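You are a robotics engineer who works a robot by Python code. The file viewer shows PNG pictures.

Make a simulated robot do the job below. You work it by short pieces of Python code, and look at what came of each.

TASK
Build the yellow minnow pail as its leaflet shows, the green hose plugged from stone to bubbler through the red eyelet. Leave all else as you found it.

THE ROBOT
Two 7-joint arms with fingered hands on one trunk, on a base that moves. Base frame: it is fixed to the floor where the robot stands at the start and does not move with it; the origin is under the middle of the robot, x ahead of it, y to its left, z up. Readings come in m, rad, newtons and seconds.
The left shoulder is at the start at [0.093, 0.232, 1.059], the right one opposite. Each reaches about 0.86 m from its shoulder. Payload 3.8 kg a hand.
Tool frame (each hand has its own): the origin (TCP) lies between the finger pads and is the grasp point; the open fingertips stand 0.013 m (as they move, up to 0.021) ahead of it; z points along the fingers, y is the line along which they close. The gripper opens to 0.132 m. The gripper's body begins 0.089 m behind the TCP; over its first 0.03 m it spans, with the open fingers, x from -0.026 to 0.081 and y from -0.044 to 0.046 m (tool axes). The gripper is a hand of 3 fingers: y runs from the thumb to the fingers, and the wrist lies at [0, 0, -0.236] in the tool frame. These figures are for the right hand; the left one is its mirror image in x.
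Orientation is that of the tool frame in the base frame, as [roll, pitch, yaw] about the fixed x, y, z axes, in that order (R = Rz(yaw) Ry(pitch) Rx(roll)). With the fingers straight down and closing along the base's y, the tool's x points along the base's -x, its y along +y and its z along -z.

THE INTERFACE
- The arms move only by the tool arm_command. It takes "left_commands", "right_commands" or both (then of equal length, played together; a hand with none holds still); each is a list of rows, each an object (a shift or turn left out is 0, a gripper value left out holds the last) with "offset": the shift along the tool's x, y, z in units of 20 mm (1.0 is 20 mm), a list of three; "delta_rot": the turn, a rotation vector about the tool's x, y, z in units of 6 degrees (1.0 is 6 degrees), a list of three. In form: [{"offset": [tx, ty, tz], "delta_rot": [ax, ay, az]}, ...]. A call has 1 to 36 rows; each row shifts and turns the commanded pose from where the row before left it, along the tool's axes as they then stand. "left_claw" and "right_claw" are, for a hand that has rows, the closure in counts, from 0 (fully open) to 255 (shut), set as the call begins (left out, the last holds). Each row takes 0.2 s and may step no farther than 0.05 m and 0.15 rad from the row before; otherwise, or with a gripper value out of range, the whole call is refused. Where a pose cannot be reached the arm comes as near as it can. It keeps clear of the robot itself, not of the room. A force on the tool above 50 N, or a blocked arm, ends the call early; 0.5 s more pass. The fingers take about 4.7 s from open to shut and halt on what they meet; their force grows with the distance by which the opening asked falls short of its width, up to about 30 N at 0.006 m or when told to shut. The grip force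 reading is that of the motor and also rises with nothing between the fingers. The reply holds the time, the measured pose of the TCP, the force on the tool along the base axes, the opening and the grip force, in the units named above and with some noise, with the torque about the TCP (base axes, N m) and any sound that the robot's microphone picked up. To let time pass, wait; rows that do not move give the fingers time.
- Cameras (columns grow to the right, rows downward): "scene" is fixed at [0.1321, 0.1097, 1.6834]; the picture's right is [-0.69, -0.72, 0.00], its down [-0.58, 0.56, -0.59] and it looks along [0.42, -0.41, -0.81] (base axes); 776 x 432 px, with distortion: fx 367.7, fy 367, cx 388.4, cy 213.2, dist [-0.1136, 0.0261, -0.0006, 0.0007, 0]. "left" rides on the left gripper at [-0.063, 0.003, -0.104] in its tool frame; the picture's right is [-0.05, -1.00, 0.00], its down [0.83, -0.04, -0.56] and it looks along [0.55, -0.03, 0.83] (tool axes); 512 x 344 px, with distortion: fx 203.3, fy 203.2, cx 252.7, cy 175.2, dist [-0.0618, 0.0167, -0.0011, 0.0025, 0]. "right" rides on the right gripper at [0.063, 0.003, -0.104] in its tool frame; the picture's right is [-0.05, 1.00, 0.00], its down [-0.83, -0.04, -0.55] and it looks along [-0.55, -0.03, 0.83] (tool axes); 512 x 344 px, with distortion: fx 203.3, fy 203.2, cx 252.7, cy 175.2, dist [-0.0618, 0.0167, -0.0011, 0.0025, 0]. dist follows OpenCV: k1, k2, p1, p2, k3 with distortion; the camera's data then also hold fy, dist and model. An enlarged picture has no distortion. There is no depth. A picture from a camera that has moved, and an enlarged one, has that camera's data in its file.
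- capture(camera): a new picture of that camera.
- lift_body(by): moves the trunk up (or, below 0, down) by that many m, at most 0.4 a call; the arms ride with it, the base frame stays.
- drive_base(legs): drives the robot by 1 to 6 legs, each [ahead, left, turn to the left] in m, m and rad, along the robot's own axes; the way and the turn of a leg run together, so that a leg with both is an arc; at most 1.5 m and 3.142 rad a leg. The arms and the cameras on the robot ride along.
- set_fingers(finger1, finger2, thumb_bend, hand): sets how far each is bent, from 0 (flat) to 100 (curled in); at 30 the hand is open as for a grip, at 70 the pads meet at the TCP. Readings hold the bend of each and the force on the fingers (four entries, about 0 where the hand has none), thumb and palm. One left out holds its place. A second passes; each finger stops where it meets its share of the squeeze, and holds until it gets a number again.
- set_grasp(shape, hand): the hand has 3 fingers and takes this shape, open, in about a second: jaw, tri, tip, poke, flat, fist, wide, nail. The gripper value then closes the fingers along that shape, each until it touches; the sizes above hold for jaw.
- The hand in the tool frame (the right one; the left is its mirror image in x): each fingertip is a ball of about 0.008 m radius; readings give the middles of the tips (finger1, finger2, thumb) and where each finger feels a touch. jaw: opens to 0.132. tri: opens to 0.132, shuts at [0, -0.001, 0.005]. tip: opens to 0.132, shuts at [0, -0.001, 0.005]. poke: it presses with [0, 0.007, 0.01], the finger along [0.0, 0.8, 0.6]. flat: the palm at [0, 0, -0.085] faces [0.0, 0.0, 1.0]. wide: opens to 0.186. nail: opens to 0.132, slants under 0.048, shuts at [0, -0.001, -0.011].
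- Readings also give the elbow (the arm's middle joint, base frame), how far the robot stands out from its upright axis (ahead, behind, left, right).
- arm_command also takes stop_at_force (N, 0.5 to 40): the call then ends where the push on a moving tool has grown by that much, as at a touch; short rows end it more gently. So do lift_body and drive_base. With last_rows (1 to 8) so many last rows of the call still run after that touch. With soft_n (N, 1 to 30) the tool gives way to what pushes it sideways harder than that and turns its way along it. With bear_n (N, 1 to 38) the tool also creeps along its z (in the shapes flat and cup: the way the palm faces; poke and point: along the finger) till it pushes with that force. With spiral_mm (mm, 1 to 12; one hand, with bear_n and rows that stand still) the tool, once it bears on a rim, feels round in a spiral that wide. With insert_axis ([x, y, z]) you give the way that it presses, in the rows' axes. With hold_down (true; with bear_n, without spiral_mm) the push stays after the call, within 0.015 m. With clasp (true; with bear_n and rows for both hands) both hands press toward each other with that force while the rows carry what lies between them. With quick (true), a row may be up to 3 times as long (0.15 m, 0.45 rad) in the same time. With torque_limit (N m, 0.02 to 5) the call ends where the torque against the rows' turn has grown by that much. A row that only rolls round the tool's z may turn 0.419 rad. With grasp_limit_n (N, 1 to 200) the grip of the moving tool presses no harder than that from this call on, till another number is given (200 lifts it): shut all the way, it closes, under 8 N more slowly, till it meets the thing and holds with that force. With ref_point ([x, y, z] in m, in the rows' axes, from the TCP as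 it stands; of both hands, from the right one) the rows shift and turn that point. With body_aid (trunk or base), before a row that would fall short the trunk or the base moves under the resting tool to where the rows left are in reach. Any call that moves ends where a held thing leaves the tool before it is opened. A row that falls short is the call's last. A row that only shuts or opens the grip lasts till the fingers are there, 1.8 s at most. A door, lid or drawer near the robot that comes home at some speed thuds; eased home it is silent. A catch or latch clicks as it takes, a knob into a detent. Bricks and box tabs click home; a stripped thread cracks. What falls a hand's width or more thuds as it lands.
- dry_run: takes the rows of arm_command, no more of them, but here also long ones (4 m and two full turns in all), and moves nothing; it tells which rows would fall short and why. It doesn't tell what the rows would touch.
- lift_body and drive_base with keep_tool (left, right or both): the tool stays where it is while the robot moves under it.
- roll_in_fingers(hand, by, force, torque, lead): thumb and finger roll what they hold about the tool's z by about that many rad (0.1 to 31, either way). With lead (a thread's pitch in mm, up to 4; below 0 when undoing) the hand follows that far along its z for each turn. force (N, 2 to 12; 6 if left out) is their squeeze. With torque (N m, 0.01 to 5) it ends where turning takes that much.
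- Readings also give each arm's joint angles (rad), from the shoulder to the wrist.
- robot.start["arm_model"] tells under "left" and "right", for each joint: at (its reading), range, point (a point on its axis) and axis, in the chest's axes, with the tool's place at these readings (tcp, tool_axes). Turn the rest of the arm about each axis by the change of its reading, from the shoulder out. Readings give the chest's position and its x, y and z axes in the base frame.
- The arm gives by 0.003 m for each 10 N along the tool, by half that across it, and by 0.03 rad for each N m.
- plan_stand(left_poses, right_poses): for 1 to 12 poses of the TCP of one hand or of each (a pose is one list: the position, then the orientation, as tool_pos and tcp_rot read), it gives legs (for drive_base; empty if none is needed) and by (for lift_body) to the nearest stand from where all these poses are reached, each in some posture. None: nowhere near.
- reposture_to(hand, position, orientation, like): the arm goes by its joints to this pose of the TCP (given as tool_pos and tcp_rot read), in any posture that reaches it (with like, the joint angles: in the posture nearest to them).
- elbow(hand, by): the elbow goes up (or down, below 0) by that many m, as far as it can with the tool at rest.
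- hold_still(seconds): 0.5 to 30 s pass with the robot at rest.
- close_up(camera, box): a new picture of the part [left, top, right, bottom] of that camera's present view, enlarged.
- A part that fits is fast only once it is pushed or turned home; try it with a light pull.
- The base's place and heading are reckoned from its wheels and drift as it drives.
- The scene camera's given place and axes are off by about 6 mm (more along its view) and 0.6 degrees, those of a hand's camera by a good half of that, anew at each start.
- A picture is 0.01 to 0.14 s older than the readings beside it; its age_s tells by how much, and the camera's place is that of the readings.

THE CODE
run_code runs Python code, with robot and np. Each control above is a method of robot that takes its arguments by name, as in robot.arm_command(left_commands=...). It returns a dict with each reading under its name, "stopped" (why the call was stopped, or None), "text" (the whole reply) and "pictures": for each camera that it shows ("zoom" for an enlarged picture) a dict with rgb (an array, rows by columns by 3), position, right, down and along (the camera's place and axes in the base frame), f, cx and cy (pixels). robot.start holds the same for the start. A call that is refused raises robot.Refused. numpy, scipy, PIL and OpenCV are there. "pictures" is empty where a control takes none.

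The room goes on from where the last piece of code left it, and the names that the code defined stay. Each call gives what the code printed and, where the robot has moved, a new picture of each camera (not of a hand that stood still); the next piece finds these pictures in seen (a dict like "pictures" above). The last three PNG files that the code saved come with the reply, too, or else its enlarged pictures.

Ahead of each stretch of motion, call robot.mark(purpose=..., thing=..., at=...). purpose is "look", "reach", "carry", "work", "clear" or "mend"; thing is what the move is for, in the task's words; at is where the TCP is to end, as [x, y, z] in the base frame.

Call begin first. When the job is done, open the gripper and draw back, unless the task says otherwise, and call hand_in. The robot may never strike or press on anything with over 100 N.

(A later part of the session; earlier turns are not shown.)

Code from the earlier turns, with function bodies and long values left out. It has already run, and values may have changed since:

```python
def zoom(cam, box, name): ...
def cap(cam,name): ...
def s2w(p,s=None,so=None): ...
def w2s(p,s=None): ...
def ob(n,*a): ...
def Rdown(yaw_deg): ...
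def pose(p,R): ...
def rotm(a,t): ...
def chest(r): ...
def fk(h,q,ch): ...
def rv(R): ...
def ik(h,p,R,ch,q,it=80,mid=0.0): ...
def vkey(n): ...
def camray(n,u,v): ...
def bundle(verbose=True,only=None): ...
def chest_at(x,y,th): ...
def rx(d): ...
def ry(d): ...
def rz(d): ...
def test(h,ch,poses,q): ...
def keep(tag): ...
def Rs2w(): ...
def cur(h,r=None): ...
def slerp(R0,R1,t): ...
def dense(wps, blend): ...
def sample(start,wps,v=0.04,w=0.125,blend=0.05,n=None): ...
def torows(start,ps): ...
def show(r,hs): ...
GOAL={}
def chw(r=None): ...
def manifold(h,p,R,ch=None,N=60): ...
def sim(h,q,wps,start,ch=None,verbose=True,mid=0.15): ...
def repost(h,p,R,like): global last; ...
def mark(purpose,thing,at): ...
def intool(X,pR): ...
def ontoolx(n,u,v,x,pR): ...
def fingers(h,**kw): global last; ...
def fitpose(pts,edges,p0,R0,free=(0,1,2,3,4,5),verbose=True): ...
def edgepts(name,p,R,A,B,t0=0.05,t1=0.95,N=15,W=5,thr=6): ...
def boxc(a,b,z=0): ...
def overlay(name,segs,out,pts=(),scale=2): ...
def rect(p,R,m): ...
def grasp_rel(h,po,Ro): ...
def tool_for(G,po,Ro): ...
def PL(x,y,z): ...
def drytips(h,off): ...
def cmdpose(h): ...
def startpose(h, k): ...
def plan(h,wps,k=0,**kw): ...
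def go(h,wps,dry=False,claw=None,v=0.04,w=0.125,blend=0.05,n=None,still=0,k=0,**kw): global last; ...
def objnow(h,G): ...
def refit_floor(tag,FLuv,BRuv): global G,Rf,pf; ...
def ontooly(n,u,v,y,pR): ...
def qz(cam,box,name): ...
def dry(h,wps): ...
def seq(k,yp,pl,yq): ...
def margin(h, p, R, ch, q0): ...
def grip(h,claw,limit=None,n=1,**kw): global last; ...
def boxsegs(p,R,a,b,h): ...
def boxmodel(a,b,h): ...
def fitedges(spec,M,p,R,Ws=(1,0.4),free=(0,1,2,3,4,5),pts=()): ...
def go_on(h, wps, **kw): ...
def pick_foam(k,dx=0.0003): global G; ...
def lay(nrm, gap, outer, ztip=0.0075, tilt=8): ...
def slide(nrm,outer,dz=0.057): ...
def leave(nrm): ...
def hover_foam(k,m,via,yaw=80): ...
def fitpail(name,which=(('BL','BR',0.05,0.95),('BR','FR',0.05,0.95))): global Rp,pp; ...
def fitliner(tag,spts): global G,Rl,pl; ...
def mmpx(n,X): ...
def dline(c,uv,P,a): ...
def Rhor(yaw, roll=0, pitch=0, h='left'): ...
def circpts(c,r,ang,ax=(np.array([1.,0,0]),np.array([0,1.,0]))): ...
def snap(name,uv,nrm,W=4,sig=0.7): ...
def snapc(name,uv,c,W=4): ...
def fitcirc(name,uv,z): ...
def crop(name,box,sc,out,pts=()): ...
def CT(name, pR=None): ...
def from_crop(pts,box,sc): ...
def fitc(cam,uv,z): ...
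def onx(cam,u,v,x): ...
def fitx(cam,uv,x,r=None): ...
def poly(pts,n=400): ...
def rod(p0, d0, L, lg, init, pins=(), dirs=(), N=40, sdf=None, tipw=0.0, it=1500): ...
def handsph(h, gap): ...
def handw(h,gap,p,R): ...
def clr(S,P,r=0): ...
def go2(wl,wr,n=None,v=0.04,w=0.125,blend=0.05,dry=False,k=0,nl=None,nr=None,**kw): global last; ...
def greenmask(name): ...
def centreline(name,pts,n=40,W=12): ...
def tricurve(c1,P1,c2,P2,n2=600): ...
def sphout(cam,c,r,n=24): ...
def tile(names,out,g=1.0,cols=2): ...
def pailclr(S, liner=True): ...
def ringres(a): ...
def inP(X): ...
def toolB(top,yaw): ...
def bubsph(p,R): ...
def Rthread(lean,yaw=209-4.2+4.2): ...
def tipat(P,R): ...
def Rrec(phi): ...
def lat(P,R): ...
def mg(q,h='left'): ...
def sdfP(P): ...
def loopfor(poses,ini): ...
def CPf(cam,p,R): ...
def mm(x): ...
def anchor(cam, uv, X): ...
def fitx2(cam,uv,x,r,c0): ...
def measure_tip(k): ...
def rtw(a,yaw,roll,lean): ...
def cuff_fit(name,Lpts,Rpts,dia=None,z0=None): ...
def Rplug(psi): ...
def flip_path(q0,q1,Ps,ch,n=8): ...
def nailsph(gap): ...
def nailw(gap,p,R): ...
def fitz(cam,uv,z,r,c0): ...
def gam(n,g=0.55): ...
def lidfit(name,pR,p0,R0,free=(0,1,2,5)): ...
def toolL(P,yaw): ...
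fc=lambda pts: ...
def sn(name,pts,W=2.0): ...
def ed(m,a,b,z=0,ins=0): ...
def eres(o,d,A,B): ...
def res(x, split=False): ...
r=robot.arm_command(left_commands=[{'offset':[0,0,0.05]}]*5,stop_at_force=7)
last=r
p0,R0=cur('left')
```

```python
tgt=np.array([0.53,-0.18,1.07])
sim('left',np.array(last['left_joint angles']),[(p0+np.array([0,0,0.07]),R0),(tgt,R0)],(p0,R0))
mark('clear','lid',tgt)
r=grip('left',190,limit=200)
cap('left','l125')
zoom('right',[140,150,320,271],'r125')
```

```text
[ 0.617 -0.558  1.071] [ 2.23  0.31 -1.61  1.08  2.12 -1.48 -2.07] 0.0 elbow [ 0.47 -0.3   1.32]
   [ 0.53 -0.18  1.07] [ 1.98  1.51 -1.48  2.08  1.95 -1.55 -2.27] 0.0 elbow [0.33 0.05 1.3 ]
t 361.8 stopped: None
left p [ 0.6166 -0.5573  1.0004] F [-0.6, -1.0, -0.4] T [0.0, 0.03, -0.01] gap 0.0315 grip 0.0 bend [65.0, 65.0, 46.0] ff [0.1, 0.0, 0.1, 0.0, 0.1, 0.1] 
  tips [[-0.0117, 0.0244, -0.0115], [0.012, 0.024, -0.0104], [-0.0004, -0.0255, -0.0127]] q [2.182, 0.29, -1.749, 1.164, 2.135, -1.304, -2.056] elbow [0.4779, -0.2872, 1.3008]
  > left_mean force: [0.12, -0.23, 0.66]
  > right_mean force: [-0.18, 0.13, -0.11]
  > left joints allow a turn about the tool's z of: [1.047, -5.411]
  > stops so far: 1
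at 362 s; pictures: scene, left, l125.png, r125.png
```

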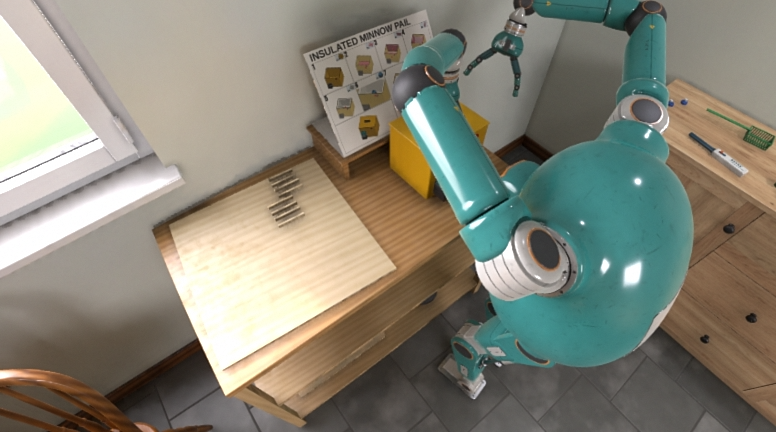

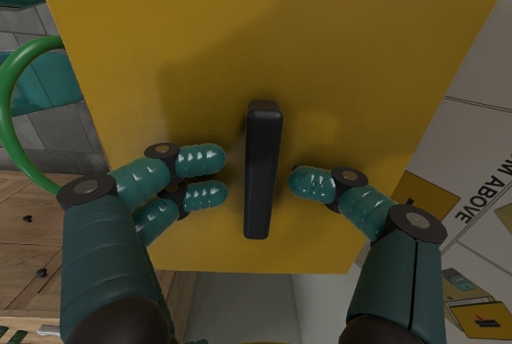

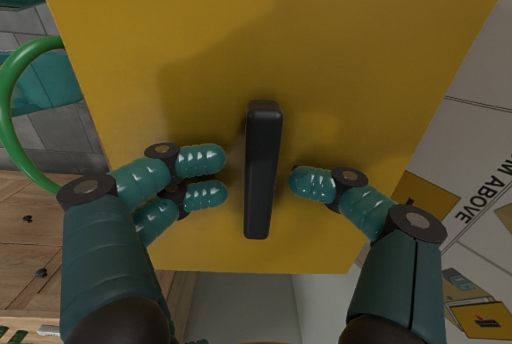

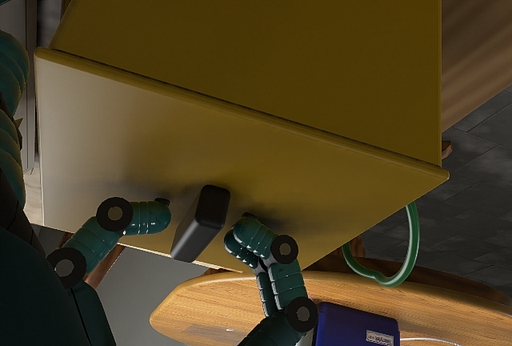

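```python
mark('clear','lid',tgt)
r=go('left',[(p0+np.array([0,0,0.075]),R0),(tgt+np.array([0,0,0.005]),R0)],claw=60,blend=0.035)
zoom('scene',[380,80,510,210],'s126')
zoom('right',[140,150,320,271],'r126')
cap('left','l126')
```

```text
t 364.8 stopped: None
left p [ 0.5296 -0.1794  1.0754] F [0.1, -0.3, -0.3] T [0.0, 0.03, -0.01] gap 0.0967 grip 0.0 bend [40.0, 40.0, 41.0] ff [0.0, 0.0, 0.0, 0.1, 0.0, 0.0] 
  tips [[-0.0121, 0.0578, 0.0051], [0.0118, 0.0588, 0.0052], [-0.0001, -0.0595, 0.0044]] q [2.29, 1.504, -1.845, 2.075, 2.016, -1.436, -2.325] elbow [0.3181, 0.0441, 1.3378]
  > left joints allow a turn about the tool's z of: [0.698, -5.411]
  > stops so far: 1
  err mm [-0.3642  0.6322  0.4   ] deg [-0.0571  0.0047 -0.1146] track [-0.3642  0.6322  0.4   ]
at 365 s; pictures: scene, left, s126.png, r126.png, l126.png
```

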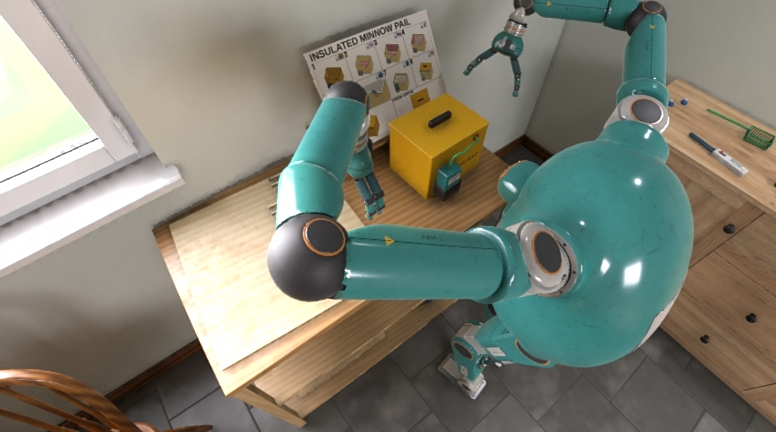

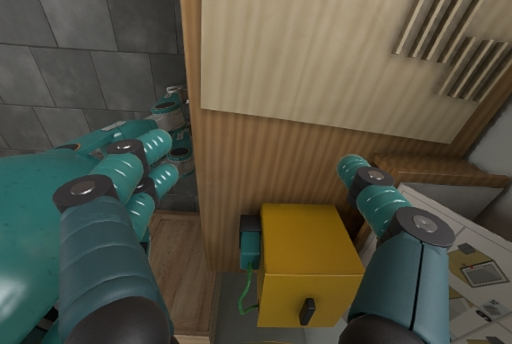

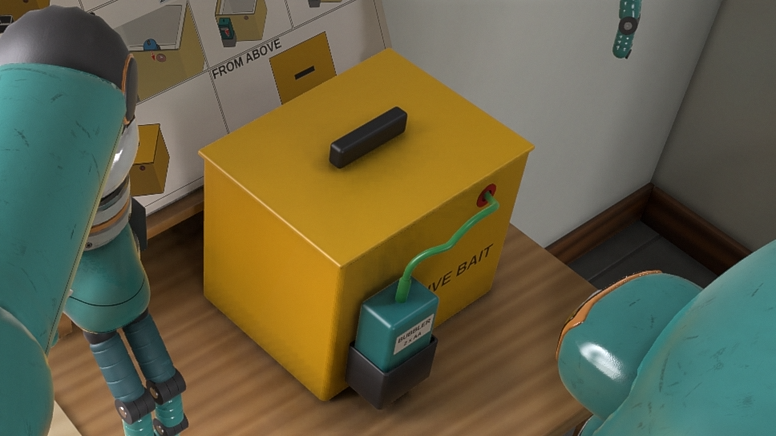

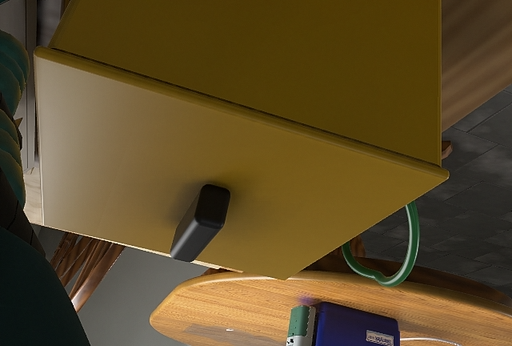

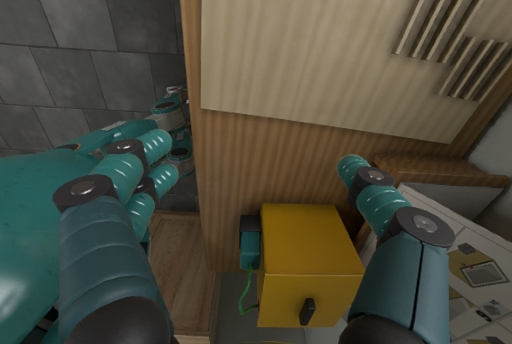

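```python
zoom('left',[225,195,375,335],'l127')
zoom('scene',[425,125,495,205],'s127')
zoom('scene',[345,15,450,120],'s128')
```

```text
at 365 s; pictures: l127.png, s127.png, s128.png
```

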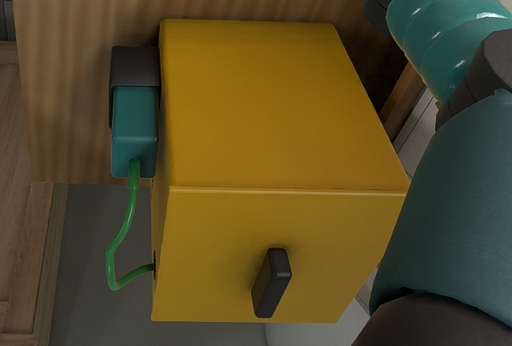

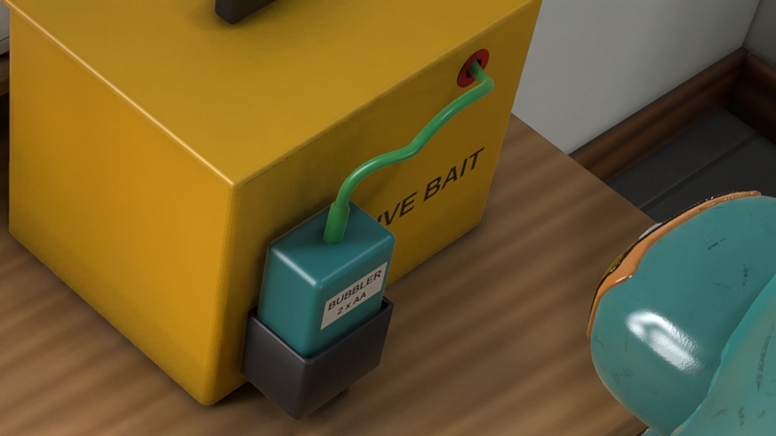

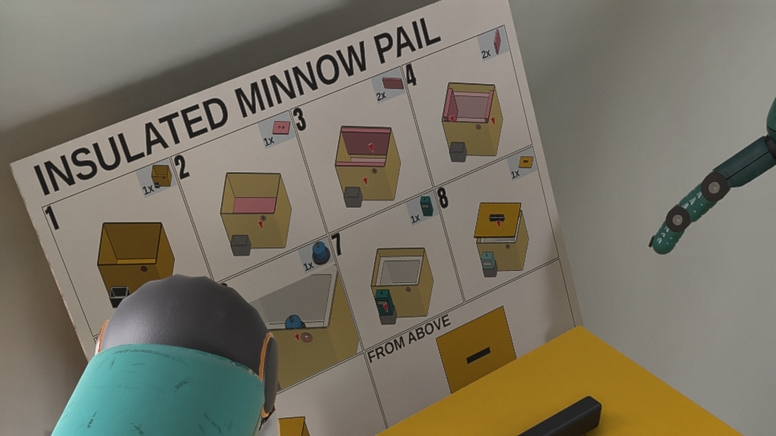

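Request:
hand_in()

```text
Handed in.
```

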